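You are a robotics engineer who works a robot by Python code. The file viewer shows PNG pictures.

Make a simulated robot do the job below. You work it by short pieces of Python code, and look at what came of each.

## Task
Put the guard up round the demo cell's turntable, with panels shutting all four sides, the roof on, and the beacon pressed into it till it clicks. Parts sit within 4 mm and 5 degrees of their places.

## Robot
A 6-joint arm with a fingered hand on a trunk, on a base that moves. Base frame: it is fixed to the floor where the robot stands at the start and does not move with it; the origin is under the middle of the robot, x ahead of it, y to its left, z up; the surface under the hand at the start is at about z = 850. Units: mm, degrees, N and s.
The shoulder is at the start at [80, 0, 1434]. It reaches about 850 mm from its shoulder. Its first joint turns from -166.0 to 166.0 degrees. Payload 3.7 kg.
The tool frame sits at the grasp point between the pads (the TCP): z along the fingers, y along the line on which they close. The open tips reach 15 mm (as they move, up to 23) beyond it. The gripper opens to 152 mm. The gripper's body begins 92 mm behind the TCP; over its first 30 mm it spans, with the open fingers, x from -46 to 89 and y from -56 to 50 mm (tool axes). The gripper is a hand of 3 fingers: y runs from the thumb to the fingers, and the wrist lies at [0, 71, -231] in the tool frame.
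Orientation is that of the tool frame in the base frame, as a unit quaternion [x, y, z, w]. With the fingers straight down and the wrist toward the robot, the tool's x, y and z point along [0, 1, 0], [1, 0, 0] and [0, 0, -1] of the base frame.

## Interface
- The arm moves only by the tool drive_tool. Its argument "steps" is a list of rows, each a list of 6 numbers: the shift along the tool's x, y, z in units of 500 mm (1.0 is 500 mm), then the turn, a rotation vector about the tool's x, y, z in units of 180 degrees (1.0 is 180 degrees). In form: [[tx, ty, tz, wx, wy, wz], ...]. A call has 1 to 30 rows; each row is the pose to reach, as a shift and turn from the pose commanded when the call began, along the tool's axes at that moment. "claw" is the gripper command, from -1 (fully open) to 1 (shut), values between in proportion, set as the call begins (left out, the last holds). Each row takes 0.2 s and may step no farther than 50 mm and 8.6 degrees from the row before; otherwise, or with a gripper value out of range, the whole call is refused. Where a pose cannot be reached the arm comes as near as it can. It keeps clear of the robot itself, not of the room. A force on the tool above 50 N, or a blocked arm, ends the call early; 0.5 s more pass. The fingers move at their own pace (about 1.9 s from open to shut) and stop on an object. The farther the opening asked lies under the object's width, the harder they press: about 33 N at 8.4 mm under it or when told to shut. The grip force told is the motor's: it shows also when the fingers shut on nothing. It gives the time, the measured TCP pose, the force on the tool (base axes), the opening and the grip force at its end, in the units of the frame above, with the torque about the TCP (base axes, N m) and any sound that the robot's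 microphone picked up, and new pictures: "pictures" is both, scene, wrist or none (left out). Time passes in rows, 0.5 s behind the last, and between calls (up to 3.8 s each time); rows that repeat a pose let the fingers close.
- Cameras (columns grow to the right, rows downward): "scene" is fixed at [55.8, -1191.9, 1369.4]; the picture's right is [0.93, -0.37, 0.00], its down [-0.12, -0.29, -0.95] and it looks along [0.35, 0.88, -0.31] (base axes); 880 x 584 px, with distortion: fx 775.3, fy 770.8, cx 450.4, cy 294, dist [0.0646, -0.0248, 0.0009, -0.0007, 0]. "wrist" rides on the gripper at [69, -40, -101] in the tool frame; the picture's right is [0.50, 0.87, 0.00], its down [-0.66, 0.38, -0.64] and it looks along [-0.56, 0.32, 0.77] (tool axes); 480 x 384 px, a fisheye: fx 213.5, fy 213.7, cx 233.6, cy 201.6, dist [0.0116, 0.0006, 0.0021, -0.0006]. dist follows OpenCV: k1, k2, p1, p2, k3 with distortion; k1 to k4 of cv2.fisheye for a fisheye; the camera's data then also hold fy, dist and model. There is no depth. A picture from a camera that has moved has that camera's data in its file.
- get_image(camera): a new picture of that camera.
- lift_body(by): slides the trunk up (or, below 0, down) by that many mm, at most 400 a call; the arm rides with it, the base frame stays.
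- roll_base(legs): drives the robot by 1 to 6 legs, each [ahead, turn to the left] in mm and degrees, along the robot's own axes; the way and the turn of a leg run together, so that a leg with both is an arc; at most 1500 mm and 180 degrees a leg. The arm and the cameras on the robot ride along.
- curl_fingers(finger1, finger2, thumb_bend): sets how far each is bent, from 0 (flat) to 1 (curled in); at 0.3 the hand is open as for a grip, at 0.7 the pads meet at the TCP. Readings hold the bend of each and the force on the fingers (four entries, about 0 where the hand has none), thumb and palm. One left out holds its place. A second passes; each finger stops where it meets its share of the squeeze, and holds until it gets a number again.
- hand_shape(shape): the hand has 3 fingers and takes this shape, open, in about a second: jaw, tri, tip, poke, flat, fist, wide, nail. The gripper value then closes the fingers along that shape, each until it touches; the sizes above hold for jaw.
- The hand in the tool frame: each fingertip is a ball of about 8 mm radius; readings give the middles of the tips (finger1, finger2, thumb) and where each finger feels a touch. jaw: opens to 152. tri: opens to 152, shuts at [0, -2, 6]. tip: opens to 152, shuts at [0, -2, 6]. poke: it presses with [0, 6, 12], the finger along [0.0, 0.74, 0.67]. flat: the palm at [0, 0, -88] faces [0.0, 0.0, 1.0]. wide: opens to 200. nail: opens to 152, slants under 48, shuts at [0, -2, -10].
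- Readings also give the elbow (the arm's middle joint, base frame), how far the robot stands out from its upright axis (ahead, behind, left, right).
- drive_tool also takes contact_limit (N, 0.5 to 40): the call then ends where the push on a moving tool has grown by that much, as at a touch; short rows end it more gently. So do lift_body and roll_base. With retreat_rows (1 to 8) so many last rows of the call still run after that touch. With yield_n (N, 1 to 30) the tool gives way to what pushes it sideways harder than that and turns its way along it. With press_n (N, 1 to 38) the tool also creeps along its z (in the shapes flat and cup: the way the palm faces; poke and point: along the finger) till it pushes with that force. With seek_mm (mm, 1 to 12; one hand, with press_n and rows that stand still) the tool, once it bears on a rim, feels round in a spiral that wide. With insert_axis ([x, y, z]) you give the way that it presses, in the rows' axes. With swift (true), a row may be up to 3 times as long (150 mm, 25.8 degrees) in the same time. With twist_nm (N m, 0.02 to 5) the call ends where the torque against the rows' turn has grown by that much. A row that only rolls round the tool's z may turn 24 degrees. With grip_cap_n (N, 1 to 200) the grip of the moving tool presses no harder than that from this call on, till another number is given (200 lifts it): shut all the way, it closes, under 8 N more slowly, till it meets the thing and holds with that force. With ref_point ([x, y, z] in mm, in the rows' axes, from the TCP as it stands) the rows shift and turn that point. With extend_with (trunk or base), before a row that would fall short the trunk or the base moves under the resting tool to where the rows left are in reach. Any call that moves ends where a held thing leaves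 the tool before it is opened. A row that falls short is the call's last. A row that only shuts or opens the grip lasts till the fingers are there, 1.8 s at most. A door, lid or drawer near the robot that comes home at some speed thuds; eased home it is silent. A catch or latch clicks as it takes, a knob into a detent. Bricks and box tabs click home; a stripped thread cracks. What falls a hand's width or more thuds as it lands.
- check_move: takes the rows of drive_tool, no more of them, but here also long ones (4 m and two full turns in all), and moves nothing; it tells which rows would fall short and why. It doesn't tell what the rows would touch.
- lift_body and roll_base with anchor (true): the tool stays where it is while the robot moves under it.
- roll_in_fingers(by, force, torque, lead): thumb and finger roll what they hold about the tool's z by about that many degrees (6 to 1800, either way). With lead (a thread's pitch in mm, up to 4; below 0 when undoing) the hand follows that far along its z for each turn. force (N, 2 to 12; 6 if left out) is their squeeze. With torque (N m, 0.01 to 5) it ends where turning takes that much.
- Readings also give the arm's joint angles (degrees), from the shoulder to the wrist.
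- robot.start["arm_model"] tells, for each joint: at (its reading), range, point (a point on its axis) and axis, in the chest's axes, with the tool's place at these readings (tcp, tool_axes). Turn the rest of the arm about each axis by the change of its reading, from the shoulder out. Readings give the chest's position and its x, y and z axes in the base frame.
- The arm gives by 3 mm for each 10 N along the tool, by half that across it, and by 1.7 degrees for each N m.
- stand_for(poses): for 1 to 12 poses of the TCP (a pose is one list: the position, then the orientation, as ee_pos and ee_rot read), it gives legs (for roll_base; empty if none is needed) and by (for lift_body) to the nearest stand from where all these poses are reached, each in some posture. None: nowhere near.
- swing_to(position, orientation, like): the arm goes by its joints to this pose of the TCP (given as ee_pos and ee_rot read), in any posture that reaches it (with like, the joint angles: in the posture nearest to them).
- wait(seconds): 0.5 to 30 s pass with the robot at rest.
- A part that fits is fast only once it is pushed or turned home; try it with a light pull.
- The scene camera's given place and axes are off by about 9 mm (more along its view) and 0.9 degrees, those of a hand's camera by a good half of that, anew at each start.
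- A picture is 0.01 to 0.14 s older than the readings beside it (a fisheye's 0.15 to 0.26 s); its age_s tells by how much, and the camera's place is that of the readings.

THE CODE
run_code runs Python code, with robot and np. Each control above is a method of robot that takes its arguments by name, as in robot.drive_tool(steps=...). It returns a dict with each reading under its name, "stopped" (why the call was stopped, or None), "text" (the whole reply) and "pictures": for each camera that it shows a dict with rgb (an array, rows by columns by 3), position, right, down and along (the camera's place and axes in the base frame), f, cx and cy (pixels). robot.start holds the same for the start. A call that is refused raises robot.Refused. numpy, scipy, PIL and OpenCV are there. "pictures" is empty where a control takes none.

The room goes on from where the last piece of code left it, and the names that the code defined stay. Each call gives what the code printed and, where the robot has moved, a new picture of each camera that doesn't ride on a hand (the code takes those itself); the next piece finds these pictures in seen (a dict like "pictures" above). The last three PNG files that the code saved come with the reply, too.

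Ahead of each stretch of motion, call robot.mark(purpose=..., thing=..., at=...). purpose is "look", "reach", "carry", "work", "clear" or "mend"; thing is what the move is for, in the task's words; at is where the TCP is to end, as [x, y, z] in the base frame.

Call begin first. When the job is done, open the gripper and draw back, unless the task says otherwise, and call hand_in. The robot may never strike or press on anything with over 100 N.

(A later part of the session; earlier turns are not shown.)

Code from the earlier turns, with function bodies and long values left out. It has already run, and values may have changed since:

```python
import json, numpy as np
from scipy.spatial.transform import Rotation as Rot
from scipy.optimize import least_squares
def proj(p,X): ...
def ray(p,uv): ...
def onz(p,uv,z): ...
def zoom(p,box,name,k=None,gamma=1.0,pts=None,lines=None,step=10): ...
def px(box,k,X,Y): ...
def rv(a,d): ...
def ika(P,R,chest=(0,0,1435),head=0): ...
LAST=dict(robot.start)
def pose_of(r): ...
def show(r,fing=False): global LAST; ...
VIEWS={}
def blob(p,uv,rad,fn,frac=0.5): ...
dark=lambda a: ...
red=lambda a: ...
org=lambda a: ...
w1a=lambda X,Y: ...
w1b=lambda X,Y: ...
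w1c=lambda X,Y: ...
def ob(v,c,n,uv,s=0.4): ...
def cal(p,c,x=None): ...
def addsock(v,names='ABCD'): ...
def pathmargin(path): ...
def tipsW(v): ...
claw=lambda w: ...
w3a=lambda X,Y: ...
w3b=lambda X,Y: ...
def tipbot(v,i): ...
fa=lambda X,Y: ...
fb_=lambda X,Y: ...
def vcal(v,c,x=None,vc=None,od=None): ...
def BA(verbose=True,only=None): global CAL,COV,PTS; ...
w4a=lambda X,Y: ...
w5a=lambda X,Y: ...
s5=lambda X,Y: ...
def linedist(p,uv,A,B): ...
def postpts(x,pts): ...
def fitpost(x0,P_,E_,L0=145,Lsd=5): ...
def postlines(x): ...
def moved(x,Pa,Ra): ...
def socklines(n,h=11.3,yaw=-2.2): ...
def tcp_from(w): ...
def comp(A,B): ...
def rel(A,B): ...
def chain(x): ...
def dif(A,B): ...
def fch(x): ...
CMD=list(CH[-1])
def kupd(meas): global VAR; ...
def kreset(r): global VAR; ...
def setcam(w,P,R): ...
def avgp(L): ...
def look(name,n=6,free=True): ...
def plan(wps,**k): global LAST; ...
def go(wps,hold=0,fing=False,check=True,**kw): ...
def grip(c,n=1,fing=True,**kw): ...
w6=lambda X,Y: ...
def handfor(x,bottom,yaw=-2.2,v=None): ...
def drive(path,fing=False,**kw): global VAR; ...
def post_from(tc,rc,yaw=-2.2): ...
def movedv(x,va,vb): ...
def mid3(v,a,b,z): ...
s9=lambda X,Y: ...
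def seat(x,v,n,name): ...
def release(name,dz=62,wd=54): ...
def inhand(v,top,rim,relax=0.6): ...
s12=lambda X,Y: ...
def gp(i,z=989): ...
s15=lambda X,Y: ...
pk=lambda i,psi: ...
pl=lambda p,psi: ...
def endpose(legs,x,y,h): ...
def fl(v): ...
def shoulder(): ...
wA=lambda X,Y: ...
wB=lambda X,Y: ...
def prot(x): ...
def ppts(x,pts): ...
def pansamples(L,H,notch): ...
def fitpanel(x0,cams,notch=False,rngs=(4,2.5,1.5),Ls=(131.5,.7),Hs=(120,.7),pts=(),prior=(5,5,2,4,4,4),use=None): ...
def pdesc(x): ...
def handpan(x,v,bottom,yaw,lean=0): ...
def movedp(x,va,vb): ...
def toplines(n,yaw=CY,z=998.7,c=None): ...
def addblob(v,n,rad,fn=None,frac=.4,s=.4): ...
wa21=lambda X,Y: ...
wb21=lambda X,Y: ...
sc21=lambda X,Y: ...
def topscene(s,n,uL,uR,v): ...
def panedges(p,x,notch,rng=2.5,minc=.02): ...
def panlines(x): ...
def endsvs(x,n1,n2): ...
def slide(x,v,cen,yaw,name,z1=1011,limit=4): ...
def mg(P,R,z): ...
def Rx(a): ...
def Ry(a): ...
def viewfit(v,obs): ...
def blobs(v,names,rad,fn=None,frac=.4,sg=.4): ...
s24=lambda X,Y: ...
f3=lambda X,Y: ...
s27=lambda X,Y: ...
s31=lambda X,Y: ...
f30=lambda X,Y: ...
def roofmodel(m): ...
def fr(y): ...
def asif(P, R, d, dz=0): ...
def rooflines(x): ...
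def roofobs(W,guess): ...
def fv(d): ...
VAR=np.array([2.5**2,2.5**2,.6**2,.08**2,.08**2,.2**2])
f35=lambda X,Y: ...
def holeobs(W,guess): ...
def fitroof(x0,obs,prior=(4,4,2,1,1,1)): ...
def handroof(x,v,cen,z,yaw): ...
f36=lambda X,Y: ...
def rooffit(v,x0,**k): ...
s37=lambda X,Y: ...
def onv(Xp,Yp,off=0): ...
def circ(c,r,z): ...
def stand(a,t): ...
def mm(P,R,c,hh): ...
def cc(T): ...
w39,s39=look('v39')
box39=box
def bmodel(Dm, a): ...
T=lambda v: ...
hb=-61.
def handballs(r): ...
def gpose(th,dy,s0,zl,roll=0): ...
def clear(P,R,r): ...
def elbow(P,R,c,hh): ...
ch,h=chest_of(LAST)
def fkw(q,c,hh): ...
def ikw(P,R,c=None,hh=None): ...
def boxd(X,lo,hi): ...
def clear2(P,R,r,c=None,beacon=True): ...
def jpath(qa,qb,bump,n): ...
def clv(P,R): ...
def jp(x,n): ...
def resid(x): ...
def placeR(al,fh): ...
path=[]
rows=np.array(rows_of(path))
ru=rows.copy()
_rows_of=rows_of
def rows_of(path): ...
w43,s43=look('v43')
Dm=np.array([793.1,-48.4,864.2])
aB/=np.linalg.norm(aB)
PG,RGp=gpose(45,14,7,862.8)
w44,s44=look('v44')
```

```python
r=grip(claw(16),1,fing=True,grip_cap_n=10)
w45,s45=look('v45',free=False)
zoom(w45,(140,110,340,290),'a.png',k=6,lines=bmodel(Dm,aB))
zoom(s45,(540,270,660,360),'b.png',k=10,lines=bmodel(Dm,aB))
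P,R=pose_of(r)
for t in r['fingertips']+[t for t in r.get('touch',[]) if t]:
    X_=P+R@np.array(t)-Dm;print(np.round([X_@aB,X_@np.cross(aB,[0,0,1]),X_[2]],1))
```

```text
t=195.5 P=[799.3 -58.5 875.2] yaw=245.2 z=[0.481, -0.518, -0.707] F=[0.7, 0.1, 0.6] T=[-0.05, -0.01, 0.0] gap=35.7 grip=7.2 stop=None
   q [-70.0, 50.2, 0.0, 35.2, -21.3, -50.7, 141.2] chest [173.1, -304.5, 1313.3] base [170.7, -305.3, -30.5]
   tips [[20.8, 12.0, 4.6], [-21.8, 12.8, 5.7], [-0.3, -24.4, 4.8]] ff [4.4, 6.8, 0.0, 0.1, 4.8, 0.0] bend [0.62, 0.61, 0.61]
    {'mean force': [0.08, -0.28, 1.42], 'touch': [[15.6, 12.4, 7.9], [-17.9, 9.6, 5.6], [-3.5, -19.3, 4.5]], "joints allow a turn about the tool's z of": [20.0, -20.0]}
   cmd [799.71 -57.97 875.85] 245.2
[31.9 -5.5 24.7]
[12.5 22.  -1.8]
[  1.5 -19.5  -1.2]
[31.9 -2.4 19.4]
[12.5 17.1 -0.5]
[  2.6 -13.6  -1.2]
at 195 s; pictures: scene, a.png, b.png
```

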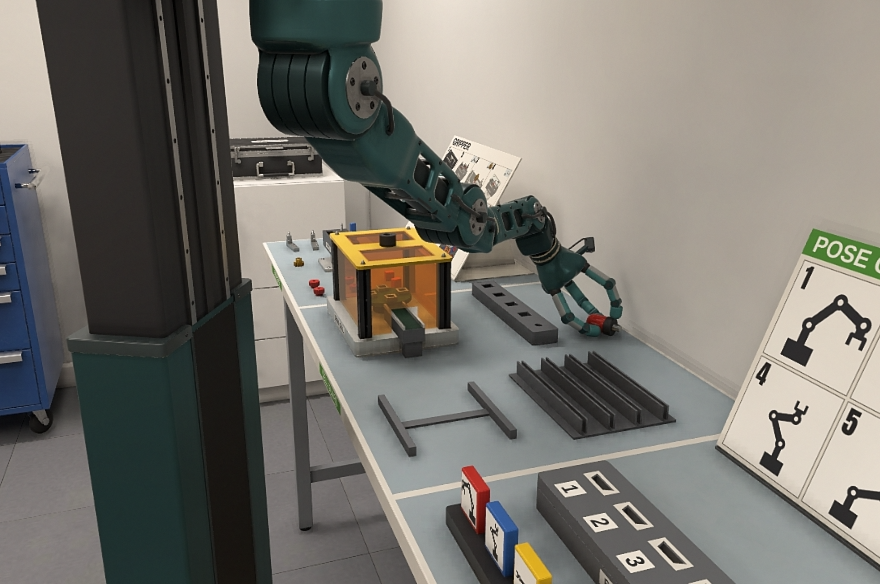

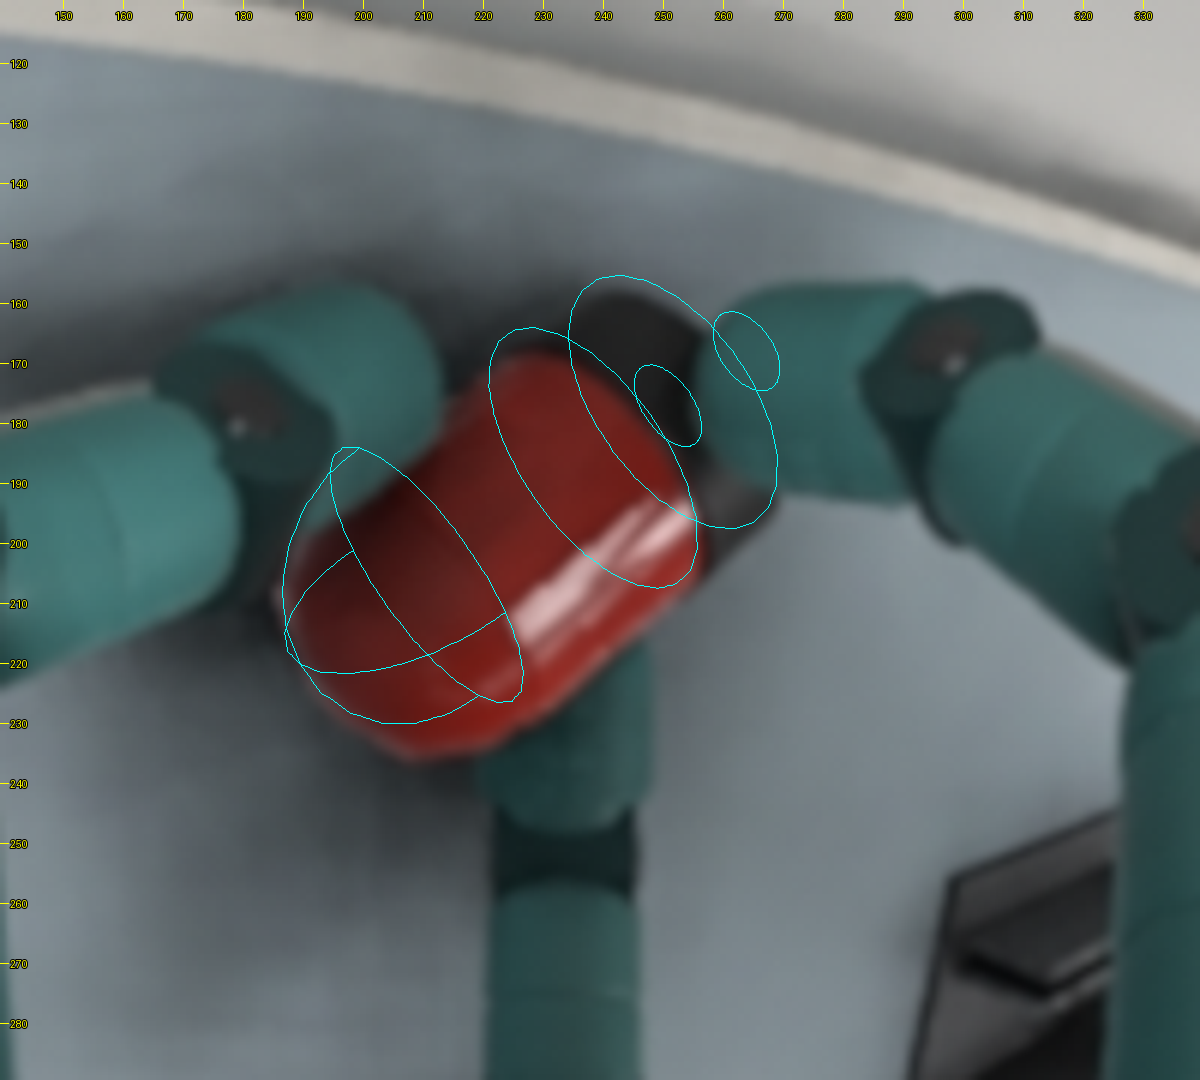

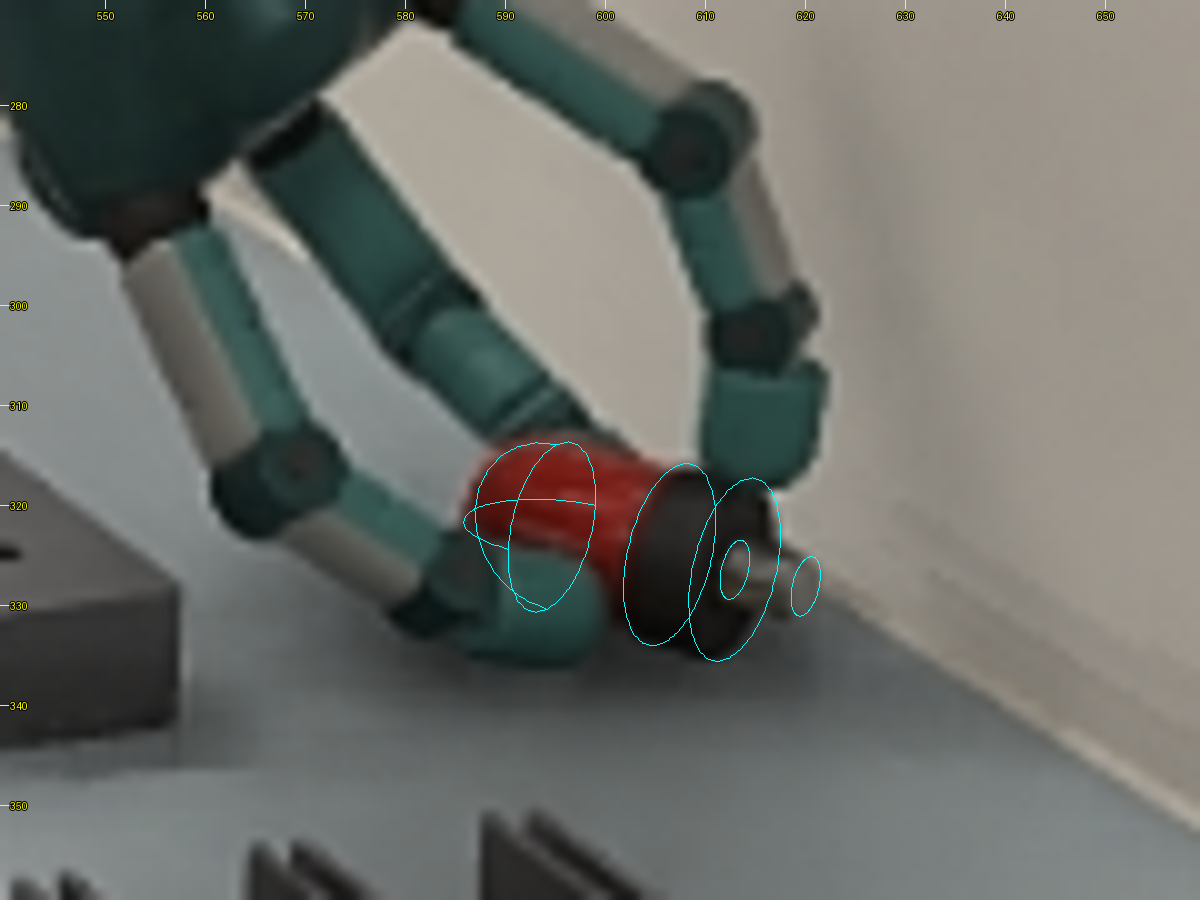

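```python
robot.mark(purpose='carry',thing='beacon',at=[449,109,1045])
p=CMD[0].copy();dirn=np.array([-.3,.1,1.])
r=drive([(p+dirn*d,CMD[1]) for d in (3,8,15,22,26)],True)
w46,s46=look('v46')
sh_=CMD[0]-p
zoom(w46,(140,110,340,290),'a.png',k=6,lines=bmodel(Dm+sh_,aB))
zoom(s46,(540,260,660,350),'b.png',k=10,lines=bmodel(Dm+sh_,aB))
```

```text
t=197.6 P=[790.9 -57.1 903.3] yaw=245.2 z=[0.481, -0.517, -0.708] F=[0.6, 0.8, -0.5] T=[0.01, 0.0, 0.01] gap=35.7 grip=7.1 stop=None
   q [-70.6, 47.1, 0.0, 47.5, -19.3, -59.6, 138.0] chest [173.3, -304.4, 1313.3] base [170.7, -305.3, -30.5]
   tips [[19.3, 11.9, 4.8], [-21.8, 12.8, 5.7], [-0.3, -24.4, 4.8]] ff [2.8, 6.9, 0.0, 0.1, 4.9, 0.1] bend [0.63, 0.61, 0.61]
    {'touch': [[14.9, 11.4, 9.1], [-18.0, 9.1, 5.6], [-3.6, -17.0, 4.1]], "joints allow a turn about the tool's z of": [20.0, -30.0]}
   cmd [791.76 -55.62 902.06] 245.2
at 198 s; pictures: scene, a.png, b.png
```

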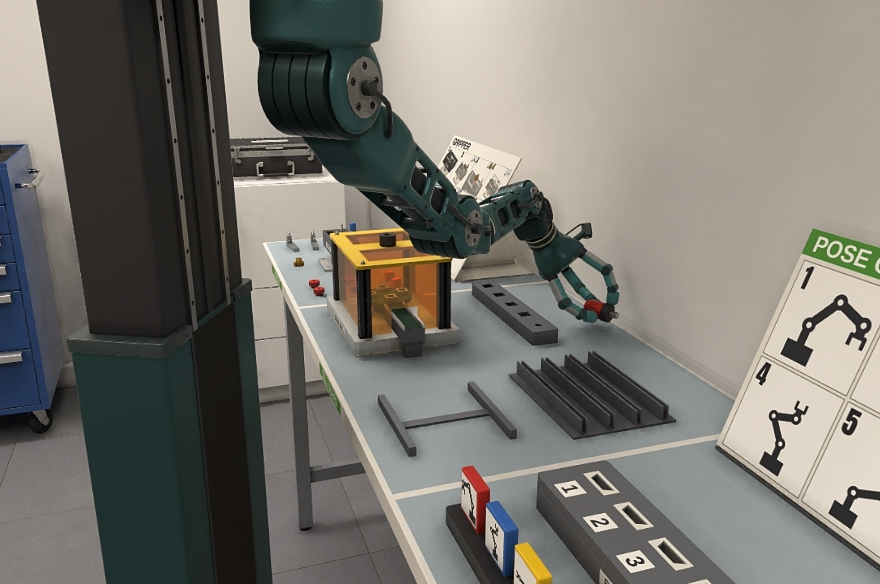

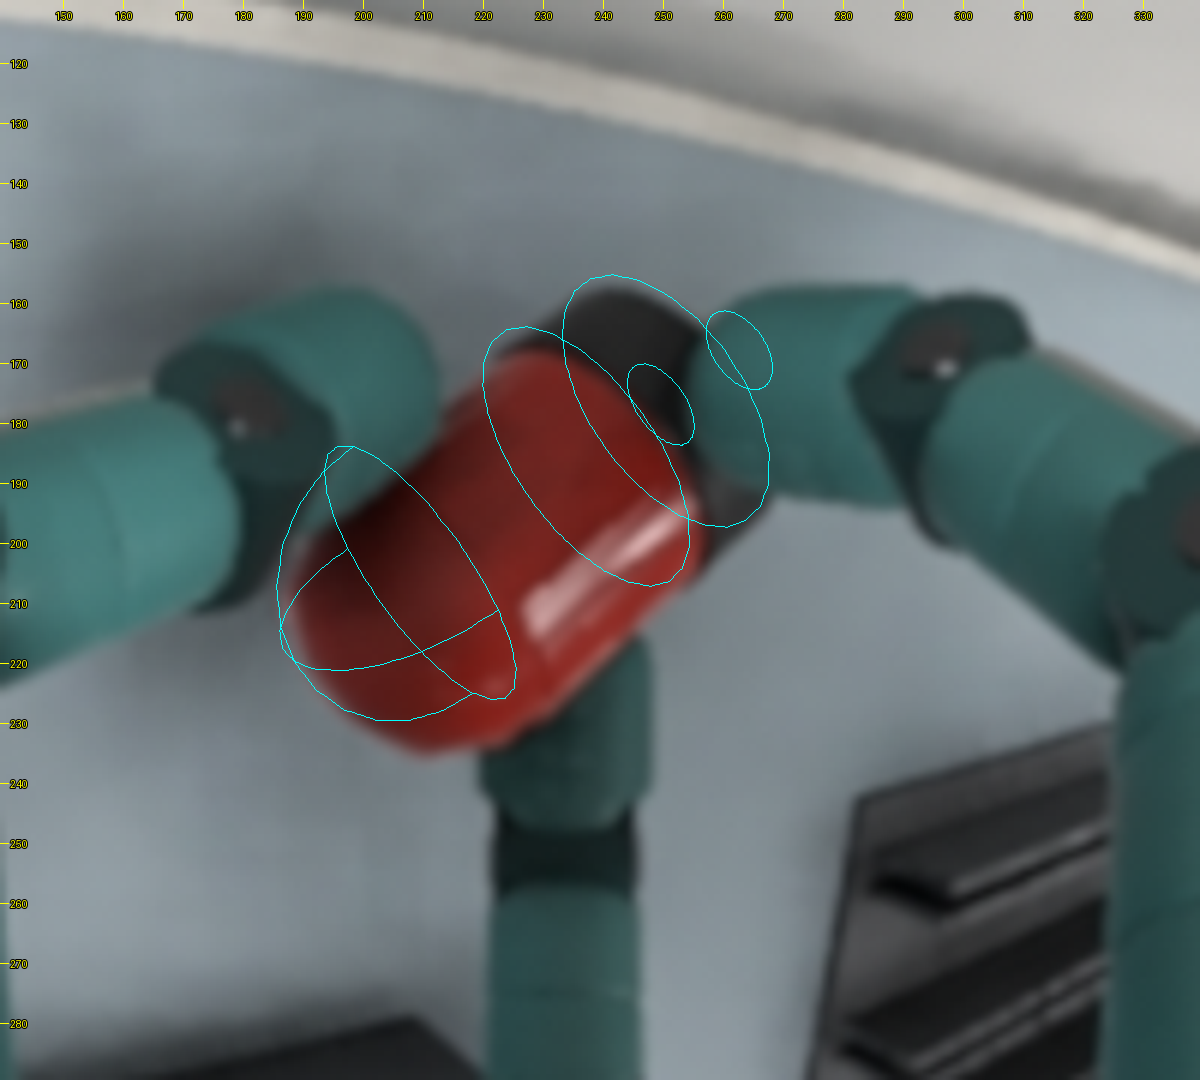

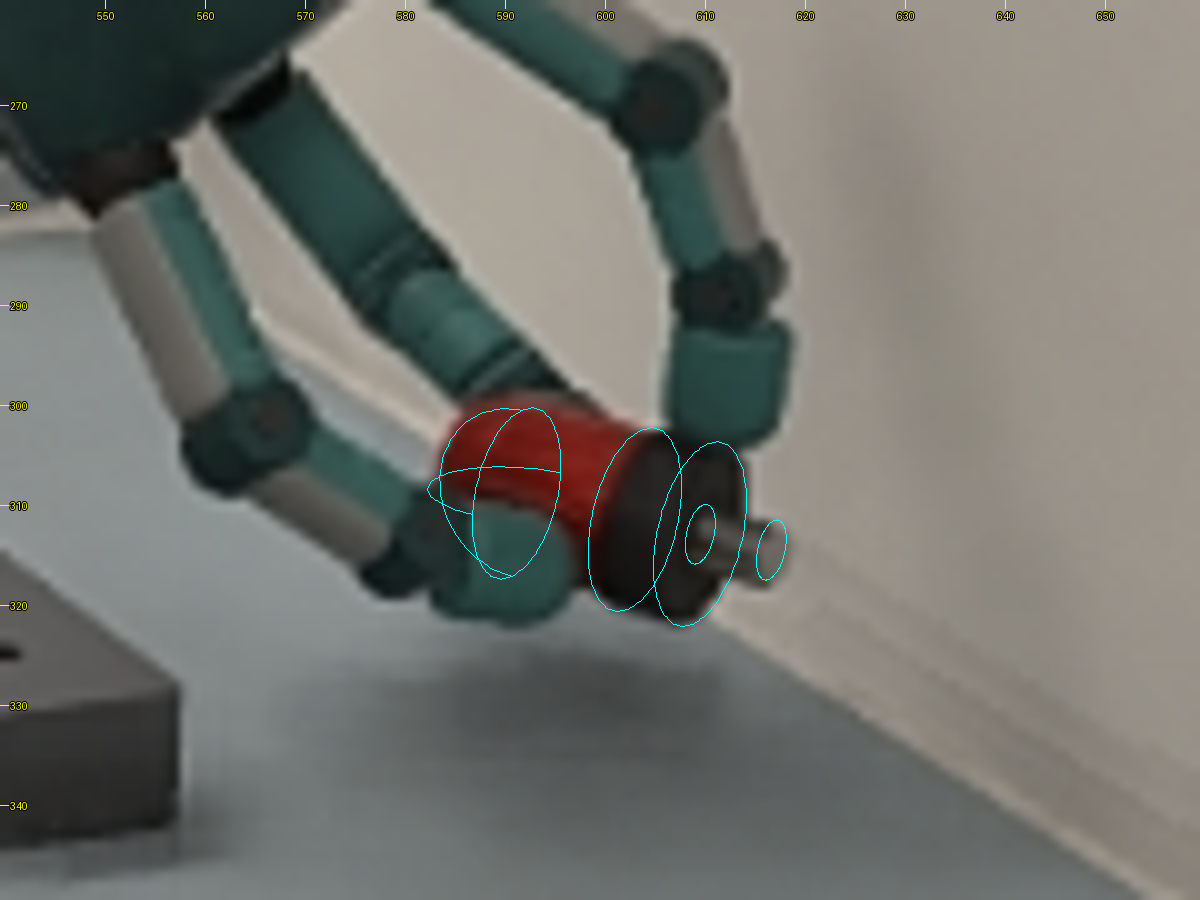

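```python
BP=dict(rr=16.,rc=17.,s1=24.,s2=36.5,rs=5.5,s3=51.5)
def sdf(X,D,a,part,B):
    d=X-D;s=d@a;rho=np.linalg.norm(d-np.outer(s,a),axis=1)
    def cyl(s0,s1,r):
        q=np.c_[rho-r,np.maximum(s0-s,s-s1)];return np.minimum(q.max(1),0)+np.linalg.norm(np.maximum(q,0),axis=1)
    if part=='red': return np.hypot(rho,np.minimum(s,0))-B['rr']
    if part=='col': return cyl(B['s1'],B['s2'],B['rc'])
    if part=='stem': return cyl(B['s2'],B['s3'],B['rs'])
def bres(c,uv,part,D,a,B):
    d=ray(c,np.array(uv,float))[0];o=c['position'];t0=(D+a*20-o)@d
    if part=='pt': X_=D+a*B['s3'];return list(proj(c,X_)[0]-uv)
    if part in('ring1','ring2'):
        s,rr=(B['s1'],B['rr']) if part=='ring1' else (B['s2'],B['rc'])
        u=np.cross(a,[.3,.5,.81]);u/=np.linalg.norm(u);v=np.cross(a,u);t=np.linspace(0,2*np.pi,361)
        C=D+a*s+rr*(np.outer(np.cos(t),u)+np.outer(np.sin(t),v));n=C-D-a*s
        if part=='ring1':C=C[((o-C)*n).sum(1)>-200]
        e=C-o;e=e-np.outer(e@d,d);return [np.linalg.norm(e,axis=1).min()/t0*c['f']]
    X_=o+np.outer(t0+np.linspace(-60,60,601),d)
    if part=='red': X_=X_[(X_-D)@a<B['s1']+6]
    return [sdf(X_,D,a,part,B).min()/t0*c['f']]
def bfit(obs,D0,a0,free=(),prior=None):
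    u=np.cross(a0,[.3,.5,.81]);u/=np.linalg.norm(u);v=np.cross(a0,u)
    def un(x):
        a=a0+x[3]*u/50+x[4]*v/50;B=dict(BP)
        for i,k_ in enumerate(free):B[k_]+=x[5+i]
        return D0+x[:3],a/np.linalg.norm(a),B
    def f(x):
        D,a,B=un(x);o=[]
        for c,part,uv,sg in obs:o+=[e/sg for e in bres(c,uv,part,D,a,B)]
        return np.r_[o,x[5:]/.7,x[:5]/(prior or 30)]
    s=least_squares(f,np.zeros(5+len(free)),loss='soft_l1',diff_step=None,x_scale=1.0,jac='3-point')
    return (*un(s.x),s.fun[:-5-len(free) or None].round(1))
def mk(c,box,k,sg,**parts): return [(c,p,px(box,k,*q),sg) for p,qs in parts.items() for q in qs]
ow=mk(w46,(140,110),6,.8,red=[(292,600),(305,660),(345,715),(420,757),(500,742),(560,700),(620,645),(450,405),(495,362)],col=[(525,330),(580,295),(620,288),(680,318),(770,505),(735,545)],ring1=[(540,348),(600,370),(660,425),(700,500)])
os_=mk(s46,(540,260),10,.4,red=[(437,470),(470,408),(520,388),(590,405)],col=[(660,430),(690,622),(625,605),(748,500)],pt=[(768,557)])
D1,a1_,B1,res=bfit(ow+os_,Dm+sh_,aB,free=('rr','rc','s1','s2','s3'))
print(D1,a1_,B1,res)
V=VIEWS['v46'];Dt=V['R'].T@(D1-V['P']);at=V['R'].T@a1_;print(Dt,at,np.degrees(np.arccos(at[2])),np.degrees(np.arctan2(at[1],at[0])))
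zoom(w46,(140,110,340,290),'a.png',k=6,lines=bmodel(D1,a1_))
zoom(s46,(570,285,630,335),'b.png',k=20,lines=bmodel(D1,a1_),gamma=.6)
```

```text
[783.48 -47.83 894.08] [ 0.51 -0.86 -0.07] {'rr': np.float64(16.089591901437473), 'rc': np.float64(16.840771910127465), 's1': np.float64(23.70306589547238), 's2': np.float64(36.835262915410205), 'rs': 5.5, 's3': np.float64(50.94760671254519)} [-0.2 -0.2  0.   1.4  0.  -0.2  0.2 -0.8  0.8  1.1  0.3 -0.4 -1.5 -0.2  0.5  0.1  0.1  0.1  0.3 -2.9 -1.2  0.8  1.  -0.9  0.5 -1.3  1.2  0.8  0.2]
[-12.5   -7.09  -2.27] [0.45 0.5  0.74] 42.19631404346888 48.05635166866749
at 198 s; pictures: a.png, b.png
```

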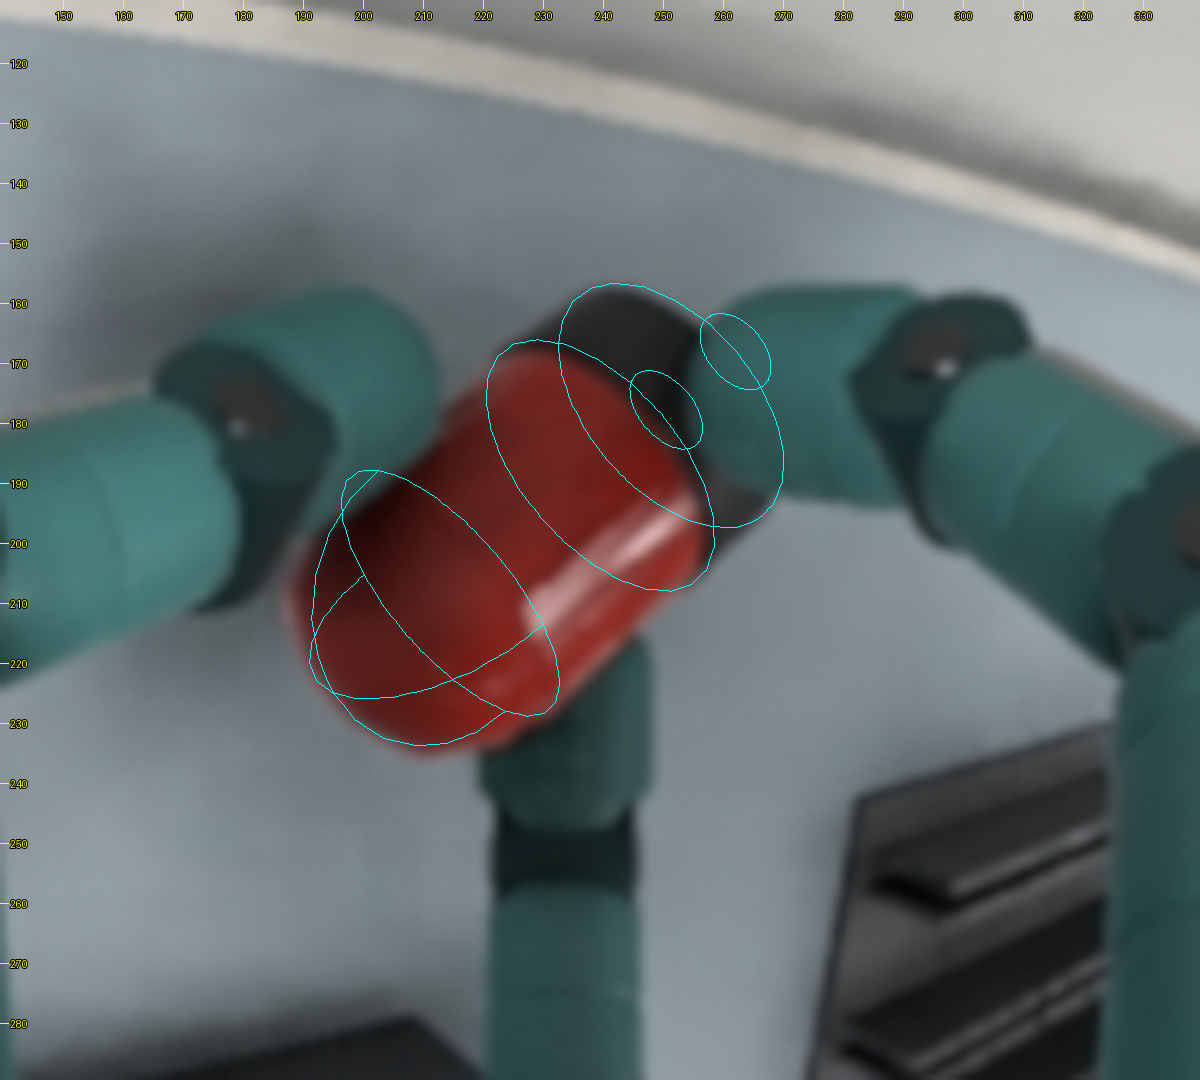

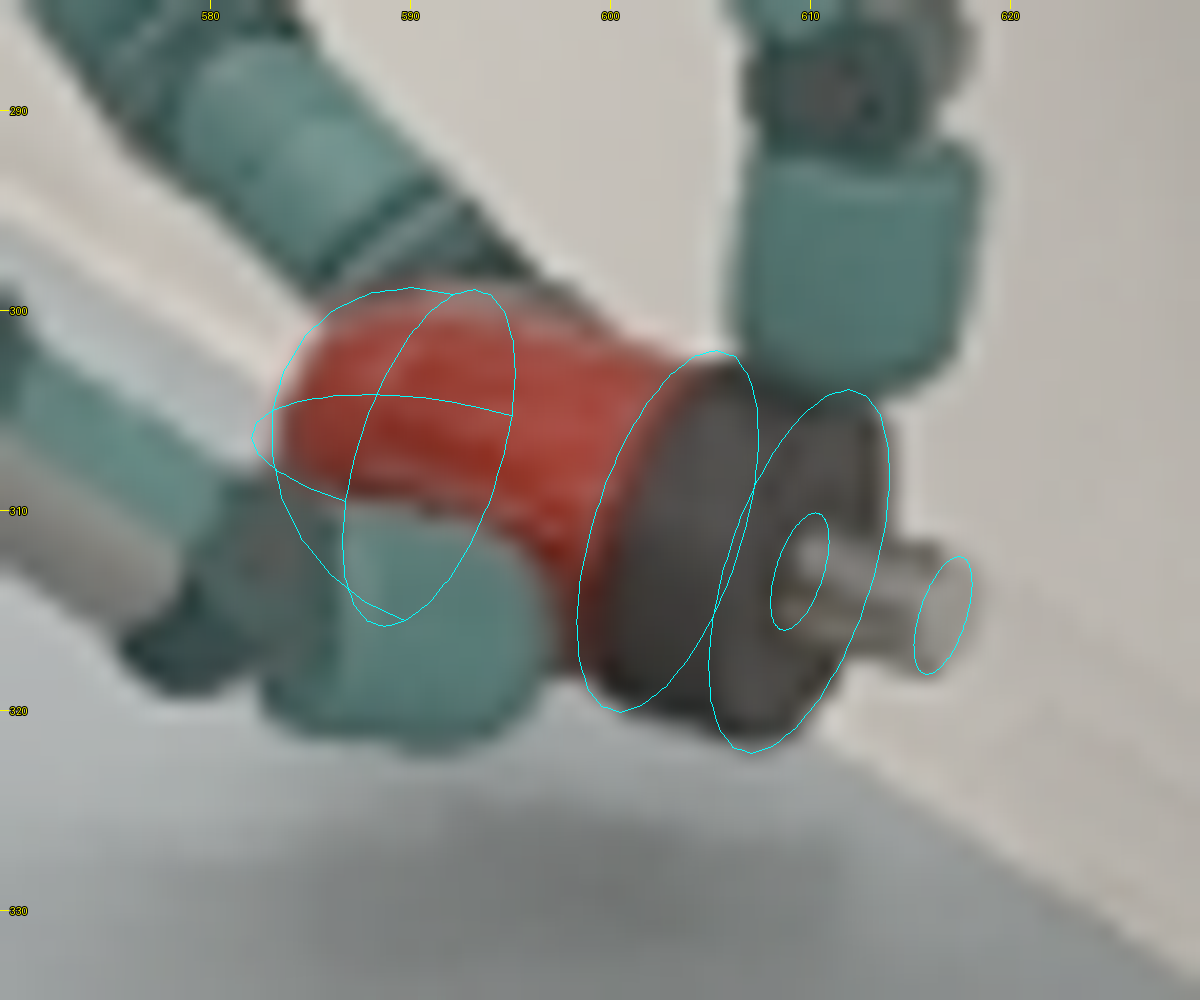

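```python
BP.update(s1=24.,s2=37.,s3=51.)
HOLE=onz(w39,px(box39,12,614,566),1024.2)[0];print(HOLE)
def Rplace(at,fh):
    R=Rot.align_vectors([[0,0,-1.]],[at])[0].as_matrix();z=R[:,2]
    return rv(np.array([0,0,1.]),fh-np.degrees(np.arctan2(z[1],z[0])))@R
def Pfor(R,E,Dt,at): return E-R@(Dt+at*BP['s3'])
def roofclear(P,R,r=24):
    return sorted((round(float((P+R@c)[2]-rad-1005),1),n) for c,rad,n in handballs(r))[:3]
c2=np.r_[ch[:2],1479.]
for fh in (150,160,170,180,190):
    R=Rplace(at,fh);P=Pfor(R,HOLE+[0,0,10],Dt,at);P2=Pfor(R,HOLE-[0,0,14],Dt,at)
    print(fh,P.round(0),mm(P,R,c2,h),mm(P2,R,c2,h),np.round(ika(P2,R,c2,h)[:1],0),roofclear(P2,R))
RI=Rplace(at,168);PI=Pfor(RI,HOLE+[0,0,10],Dt,at)
keep=list(CMD);CMD[0]=CMD[0]+[0,0,166]
path=plan([(PI+[0,0,22],RI,18),(PI,RI,0)]);CMD[0]=keep[0]
for P,R in path:
    s=ika(P,R,c2,h);print(P.round(0),(P+R@(Dt+at*51)).round(0),s[0].round(0) if s else 'far',roofclear(P,R)[0])
```

```text
[ 448.94  110.2  1024.2 ]
150 [ 459.  110. 1074.] 31/551/q7=126 32/563/q7=121 [[-72.  34.   0.  58.  75. -83. 121.]] [(11.4, 'dip'), (11.6, 'tip'), (30.1, 'pip')]
160 [ 459.  112. 1074.] 24/582/q7=116 25/593/q7=110 [[-72.  44.   0.  38.  76. -90. 110.]] [(11.4, 'dip'), (11.6, 'tip'), (30.1, 'pip')]
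170 [ 458.  113. 1074.] far/612 far/623 [] [(11.4, 'dip'), (11.6, 'tip'), (30.1, 'pip')]
180 [ 458.  115. 1074.] far/640 far/651 [] [(11.4, 'dip'), (11.6, 'tip'), (30.1, 'pip')]
190 [ 457.  116. 1074.] far/667 far/677 [] [(11.4, 'dip'), (11.6, 'tip'), (30.1, 'pip')]
[ 775.  -47. 1070.] [ 794.  -81. 1055.] [-71.  45.   0.  53. -13. -64. 134.] (38.8, 'tip')
[ 750.  -35. 1072.] [ 769.  -66. 1053.] [-71.  43.   0.  61.  -5. -72. 130.] (40.9, 'tip')
[ 725.  -22. 1074.] [ 744.  -51. 1052.] [-70.  42.   0.  66.   3. -78. 128.] (43.5, 'tip')
[ 700.   -9. 1076.] [ 718.  -36. 1050.] [-70.  42.   0.  69.  10. -83. 127.] (46.4, 'tip')
[ 675.    3. 1078.] [ 692.  -21. 1049.] [-70.  42.   0.  71.  17. -87. 127.] (49.7, 'tip')
[ 650.   16. 1080.] [ 665.   -6. 1048.] [-69.  42.   0.  71.  25. -91. 127.] (53.3, 'tip')
[ 625.   29. 1082.] [ 638.   10. 1048.] [-69.  42.   0.  71.  32. -93. 127.] (57.3, 'tip')
[ 600.   41. 1084.] [ 611.   25. 1048.] [-69.  42.   0.  69.  39. -95. 127.] (58.4, 'tip')
[ 573.   55. 1087.] [ 581.   42. 1048.] [-69.  43.   0.  67.  46. -96. 126.] (57.5, 'tip')
[ 548.   67. 1089.] [ 552.   57. 1049.] [-70.  43.   0.  63.  53. -96. 125.] (57.0, 'tip')
[ 523.   80. 1091.] [ 524.   72. 1050.] [-70.  44.   0.  58.  60. -97. 123.] (56.7, 'tip')
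[ 498.   93. 1093.] [ 495.   87. 1052.] [-71.  46.   0.  52.  66. -97. 120.] (56.7, 'tip')
[ 473.  105. 1095.] [ 466.  102. 1055.] [-73.  48.   0.  43.  72. -97. 115.] (57.1, 'tip')
[ 459.  113. 1089.] [ 450.  110. 1049.] [-73.  51.   0.  32.  75. -96. 108.] (50.3, 'dip')
[ 458.  113. 1074.] [ 449.  110. 1034.] [-74.  55.   0.  21.  74. -94. 101.] (35.4, 'dip')
at 198 s; pictures: none, as the robot has not moved
```

```python
RI=Rplace(at,145);PI=Pfor(RI,HOLE+[0,0,10],Dt,at)
robot.mark(purpose='carry',thing='beacon',at=(PI-[0,0,22]).tolist())
z0=LAST['chest position'][2]
r=robot.lift_body(by=165);show(r,True);CMD[0]=CMD[0]+[0,0,r['chest position'][2]-z0];VAR[:3]+=.5**2;kupd(pose_of(r));print(CMD[0])
assert r['finger_force']>3 and r['finger_gap']>28
r=go([(PI+[0,0,20],RI,18),(PI,RI,0)],fing=True,wmax=7)
w47,s47=look('v47')
V=VIEWS['v47'];D2=V['P']+V['R']@Dt;a2_=V['R']@at
Lb=bmodel(D2,a2_)+[circ(HOLE,14.4,1024.2),circ(HOLE,6.5,1024.2)]
zoom(w47,(160,110,340,270),'a.png',k=7,lines=Lb,gamma=.7)
uv=proj(s47,HOLE+[0,0,25])[0];box47=(int(uv[0])-35,int(uv[1])-32,int(uv[0])+35,int(uv[1])+32);print(box47)
zoom(s47,box47,'b.png',k=16,lines=Lb,gamma=.6)
```

```text
t=200.2 P=[ 791.4  -55.2 1066.3] yaw=245.2 z=[0.481, -0.517, -0.708] F=[0.1, -0.1, -1.4] T=[-0.02, 0.01, -0.01] gap=35.6 grip=6.9 stop=None
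   q [-70.6, 47.2, 0.0, 47.7, -19.3, -59.8, 137.9] chest [173.2, -303.2, 1472.8] base [170.7, -305.3, -30.5]
   tips [[19.3, 11.9, 4.8], [-22.1, 12.3, 5.5], [-0.3, -24.4, 4.8]] ff [1.8, 7.2, 0.0, 0.0, 6.0, 0.0] bend [0.62, 0.62, 0.61]
    {'touch': [[15.5, 11.2, 10.0], [-17.0, 8.5, 5.2], [-3.3, -18.7, 3.8]]}
[ 791.64  -55.61 1063.28]
t=203.7 P=[ 459.1  108.3 1078.9] yaw=274.5 z=[-0.548, 0.386, -0.742] F=[-0.2, -0.2, -0.5] T=[0.0, -0.01, 0.02] gap=35.3 grip=7.6 stop=None
   q [-71.4, 29.5, 0.0, 72.5, 73.4, -81.2, 132.3] chest [173.0, -303.4, 1472.8] base [170.7, -305.3, -30.5]
   tips [[19.2, 11.1, 4.7], [-21.0, 12.2, 5.1], [-0.3, -24.4, 4.8]] ff [0.6, 6.7, 0.0, 0.0, 7.2, 0.0] bend [0.63, 0.62, 0.61]
    {'touch': [[14.5, 8.5, 9.0], [-15.4, 8.3, 5.5], [-3.4, -19.7, 3.2]], "joints allow a turn about the tool's z of": [30.0, -70.0]}
   cmd [ 458.72  108.83 1075.58] 274.5
(351, 188, 421, 252)
at 204 s; pictures: scene, a.png, b.png
```

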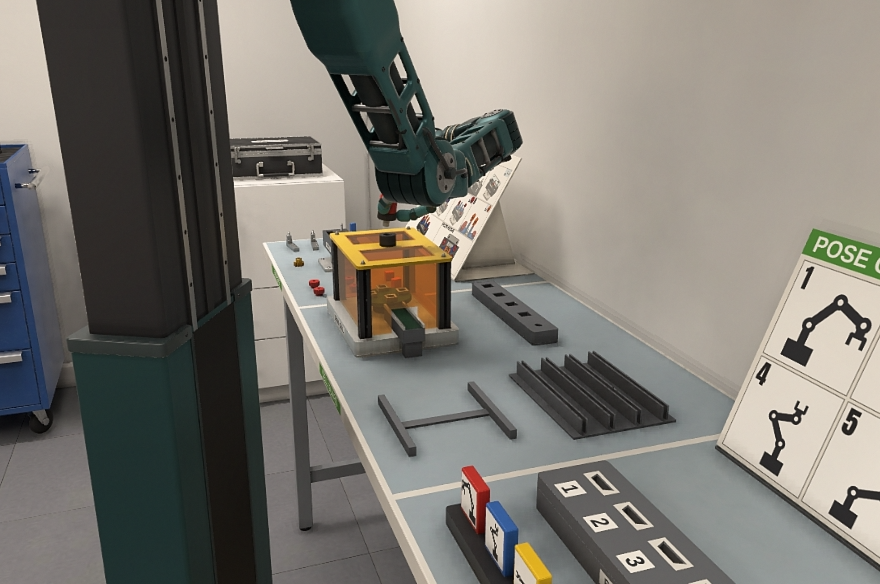

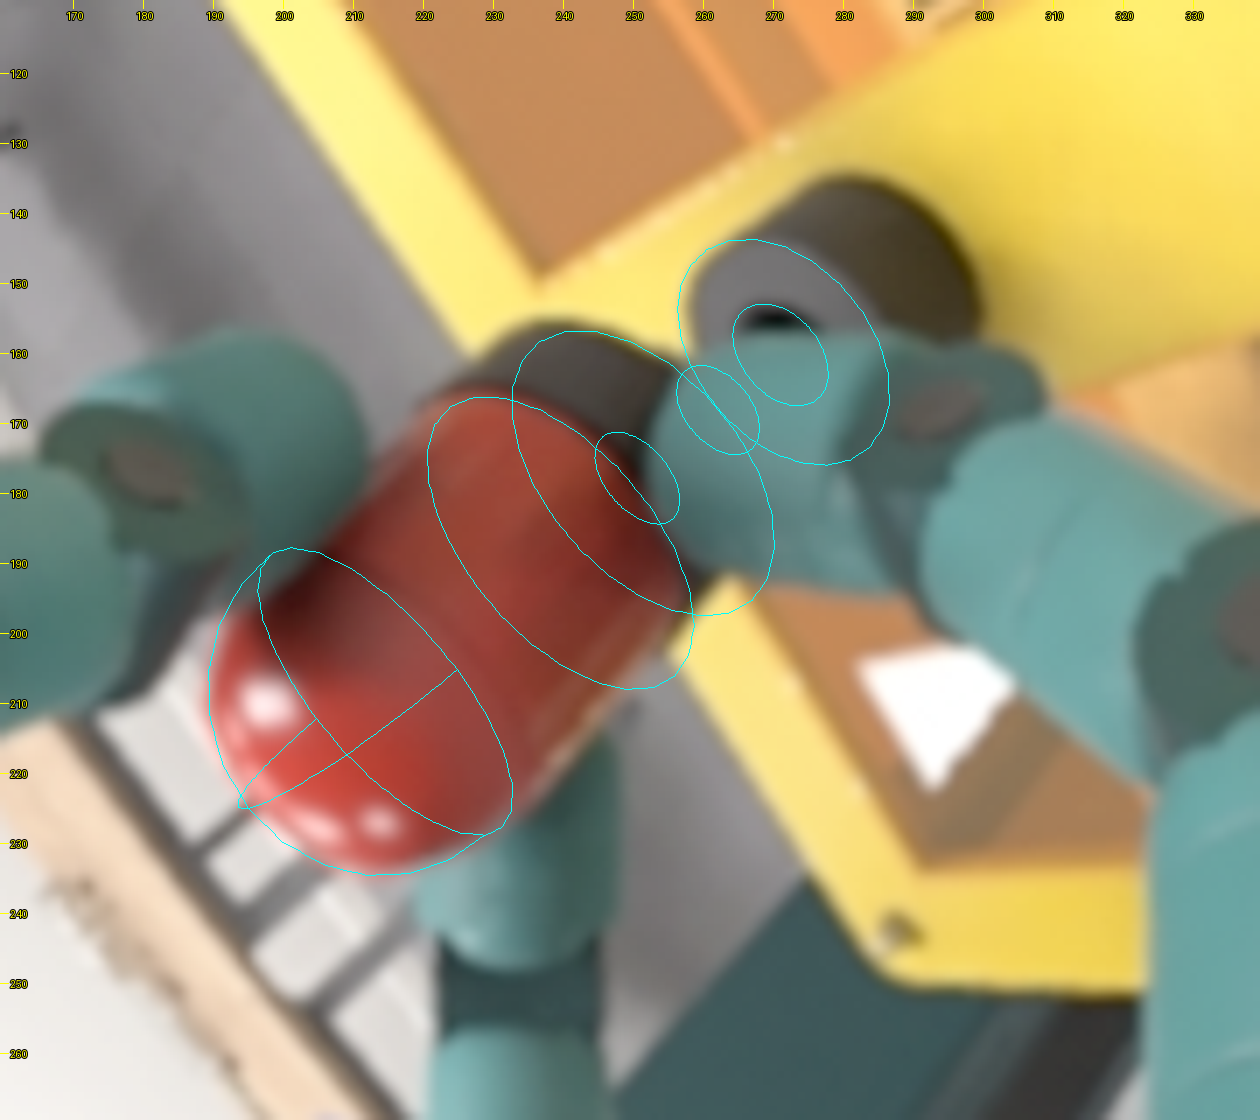

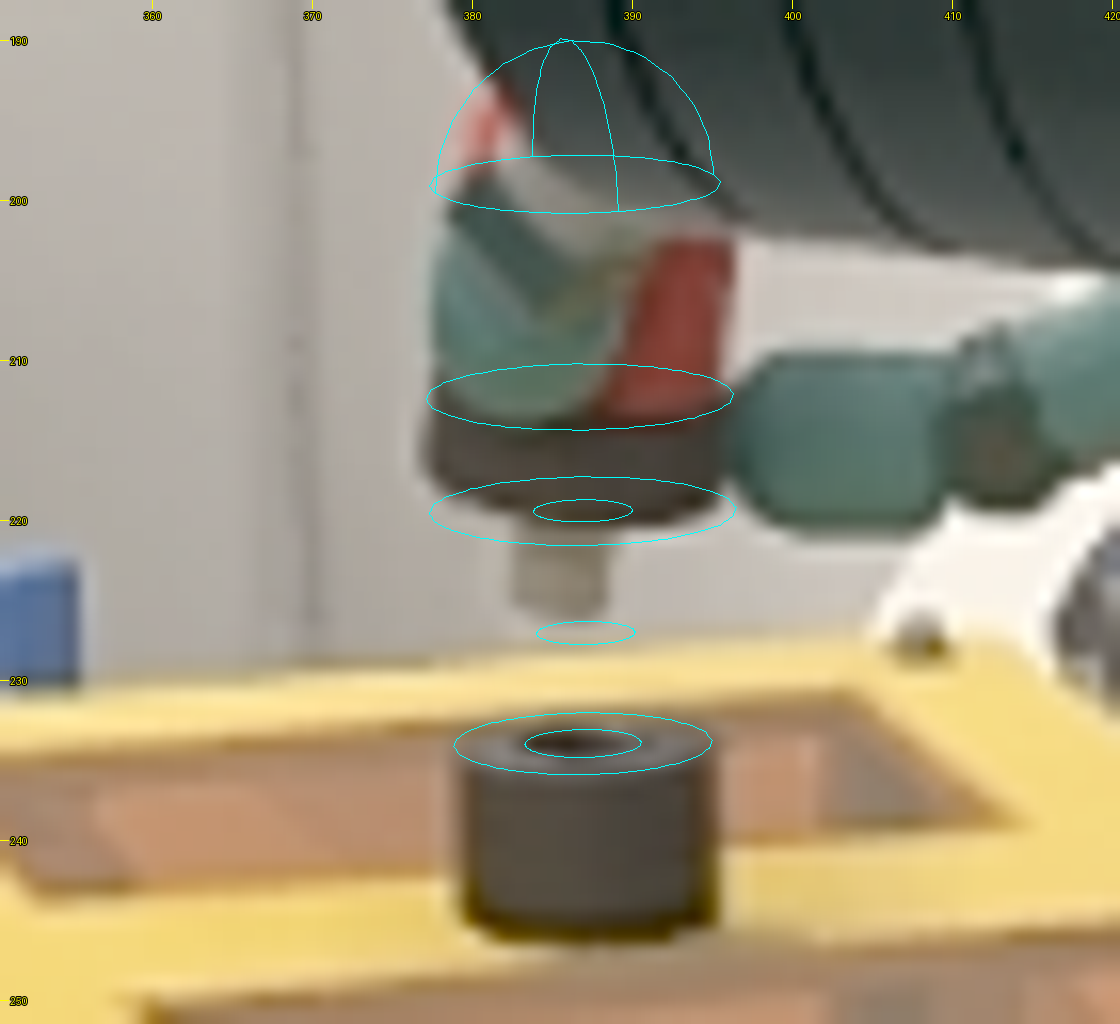

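```python
print(pose_of(LAST)[0],tcp_from(VIEWS['v47']['wraw'])[0],VIEWS['v47']['P'],CMD[0])
zoom(w47,(245,120,315,190),'a.png',k=16,gamma=.7)
zoom(s47,(370,195,406,250),'b.png',k=22,gamma=.6)
zoom(w47,(180,145,280,245),'c.png',k=12,gamma=.7)
```

```text
[ 459.1  108.3 1078.9] [ 459.63  109.01 1078.23] [ 459.09  108.78 1077.11] [ 458.91  108.87 1076.14]
at 204 s; pictures: a.png, b.png, c.png
```

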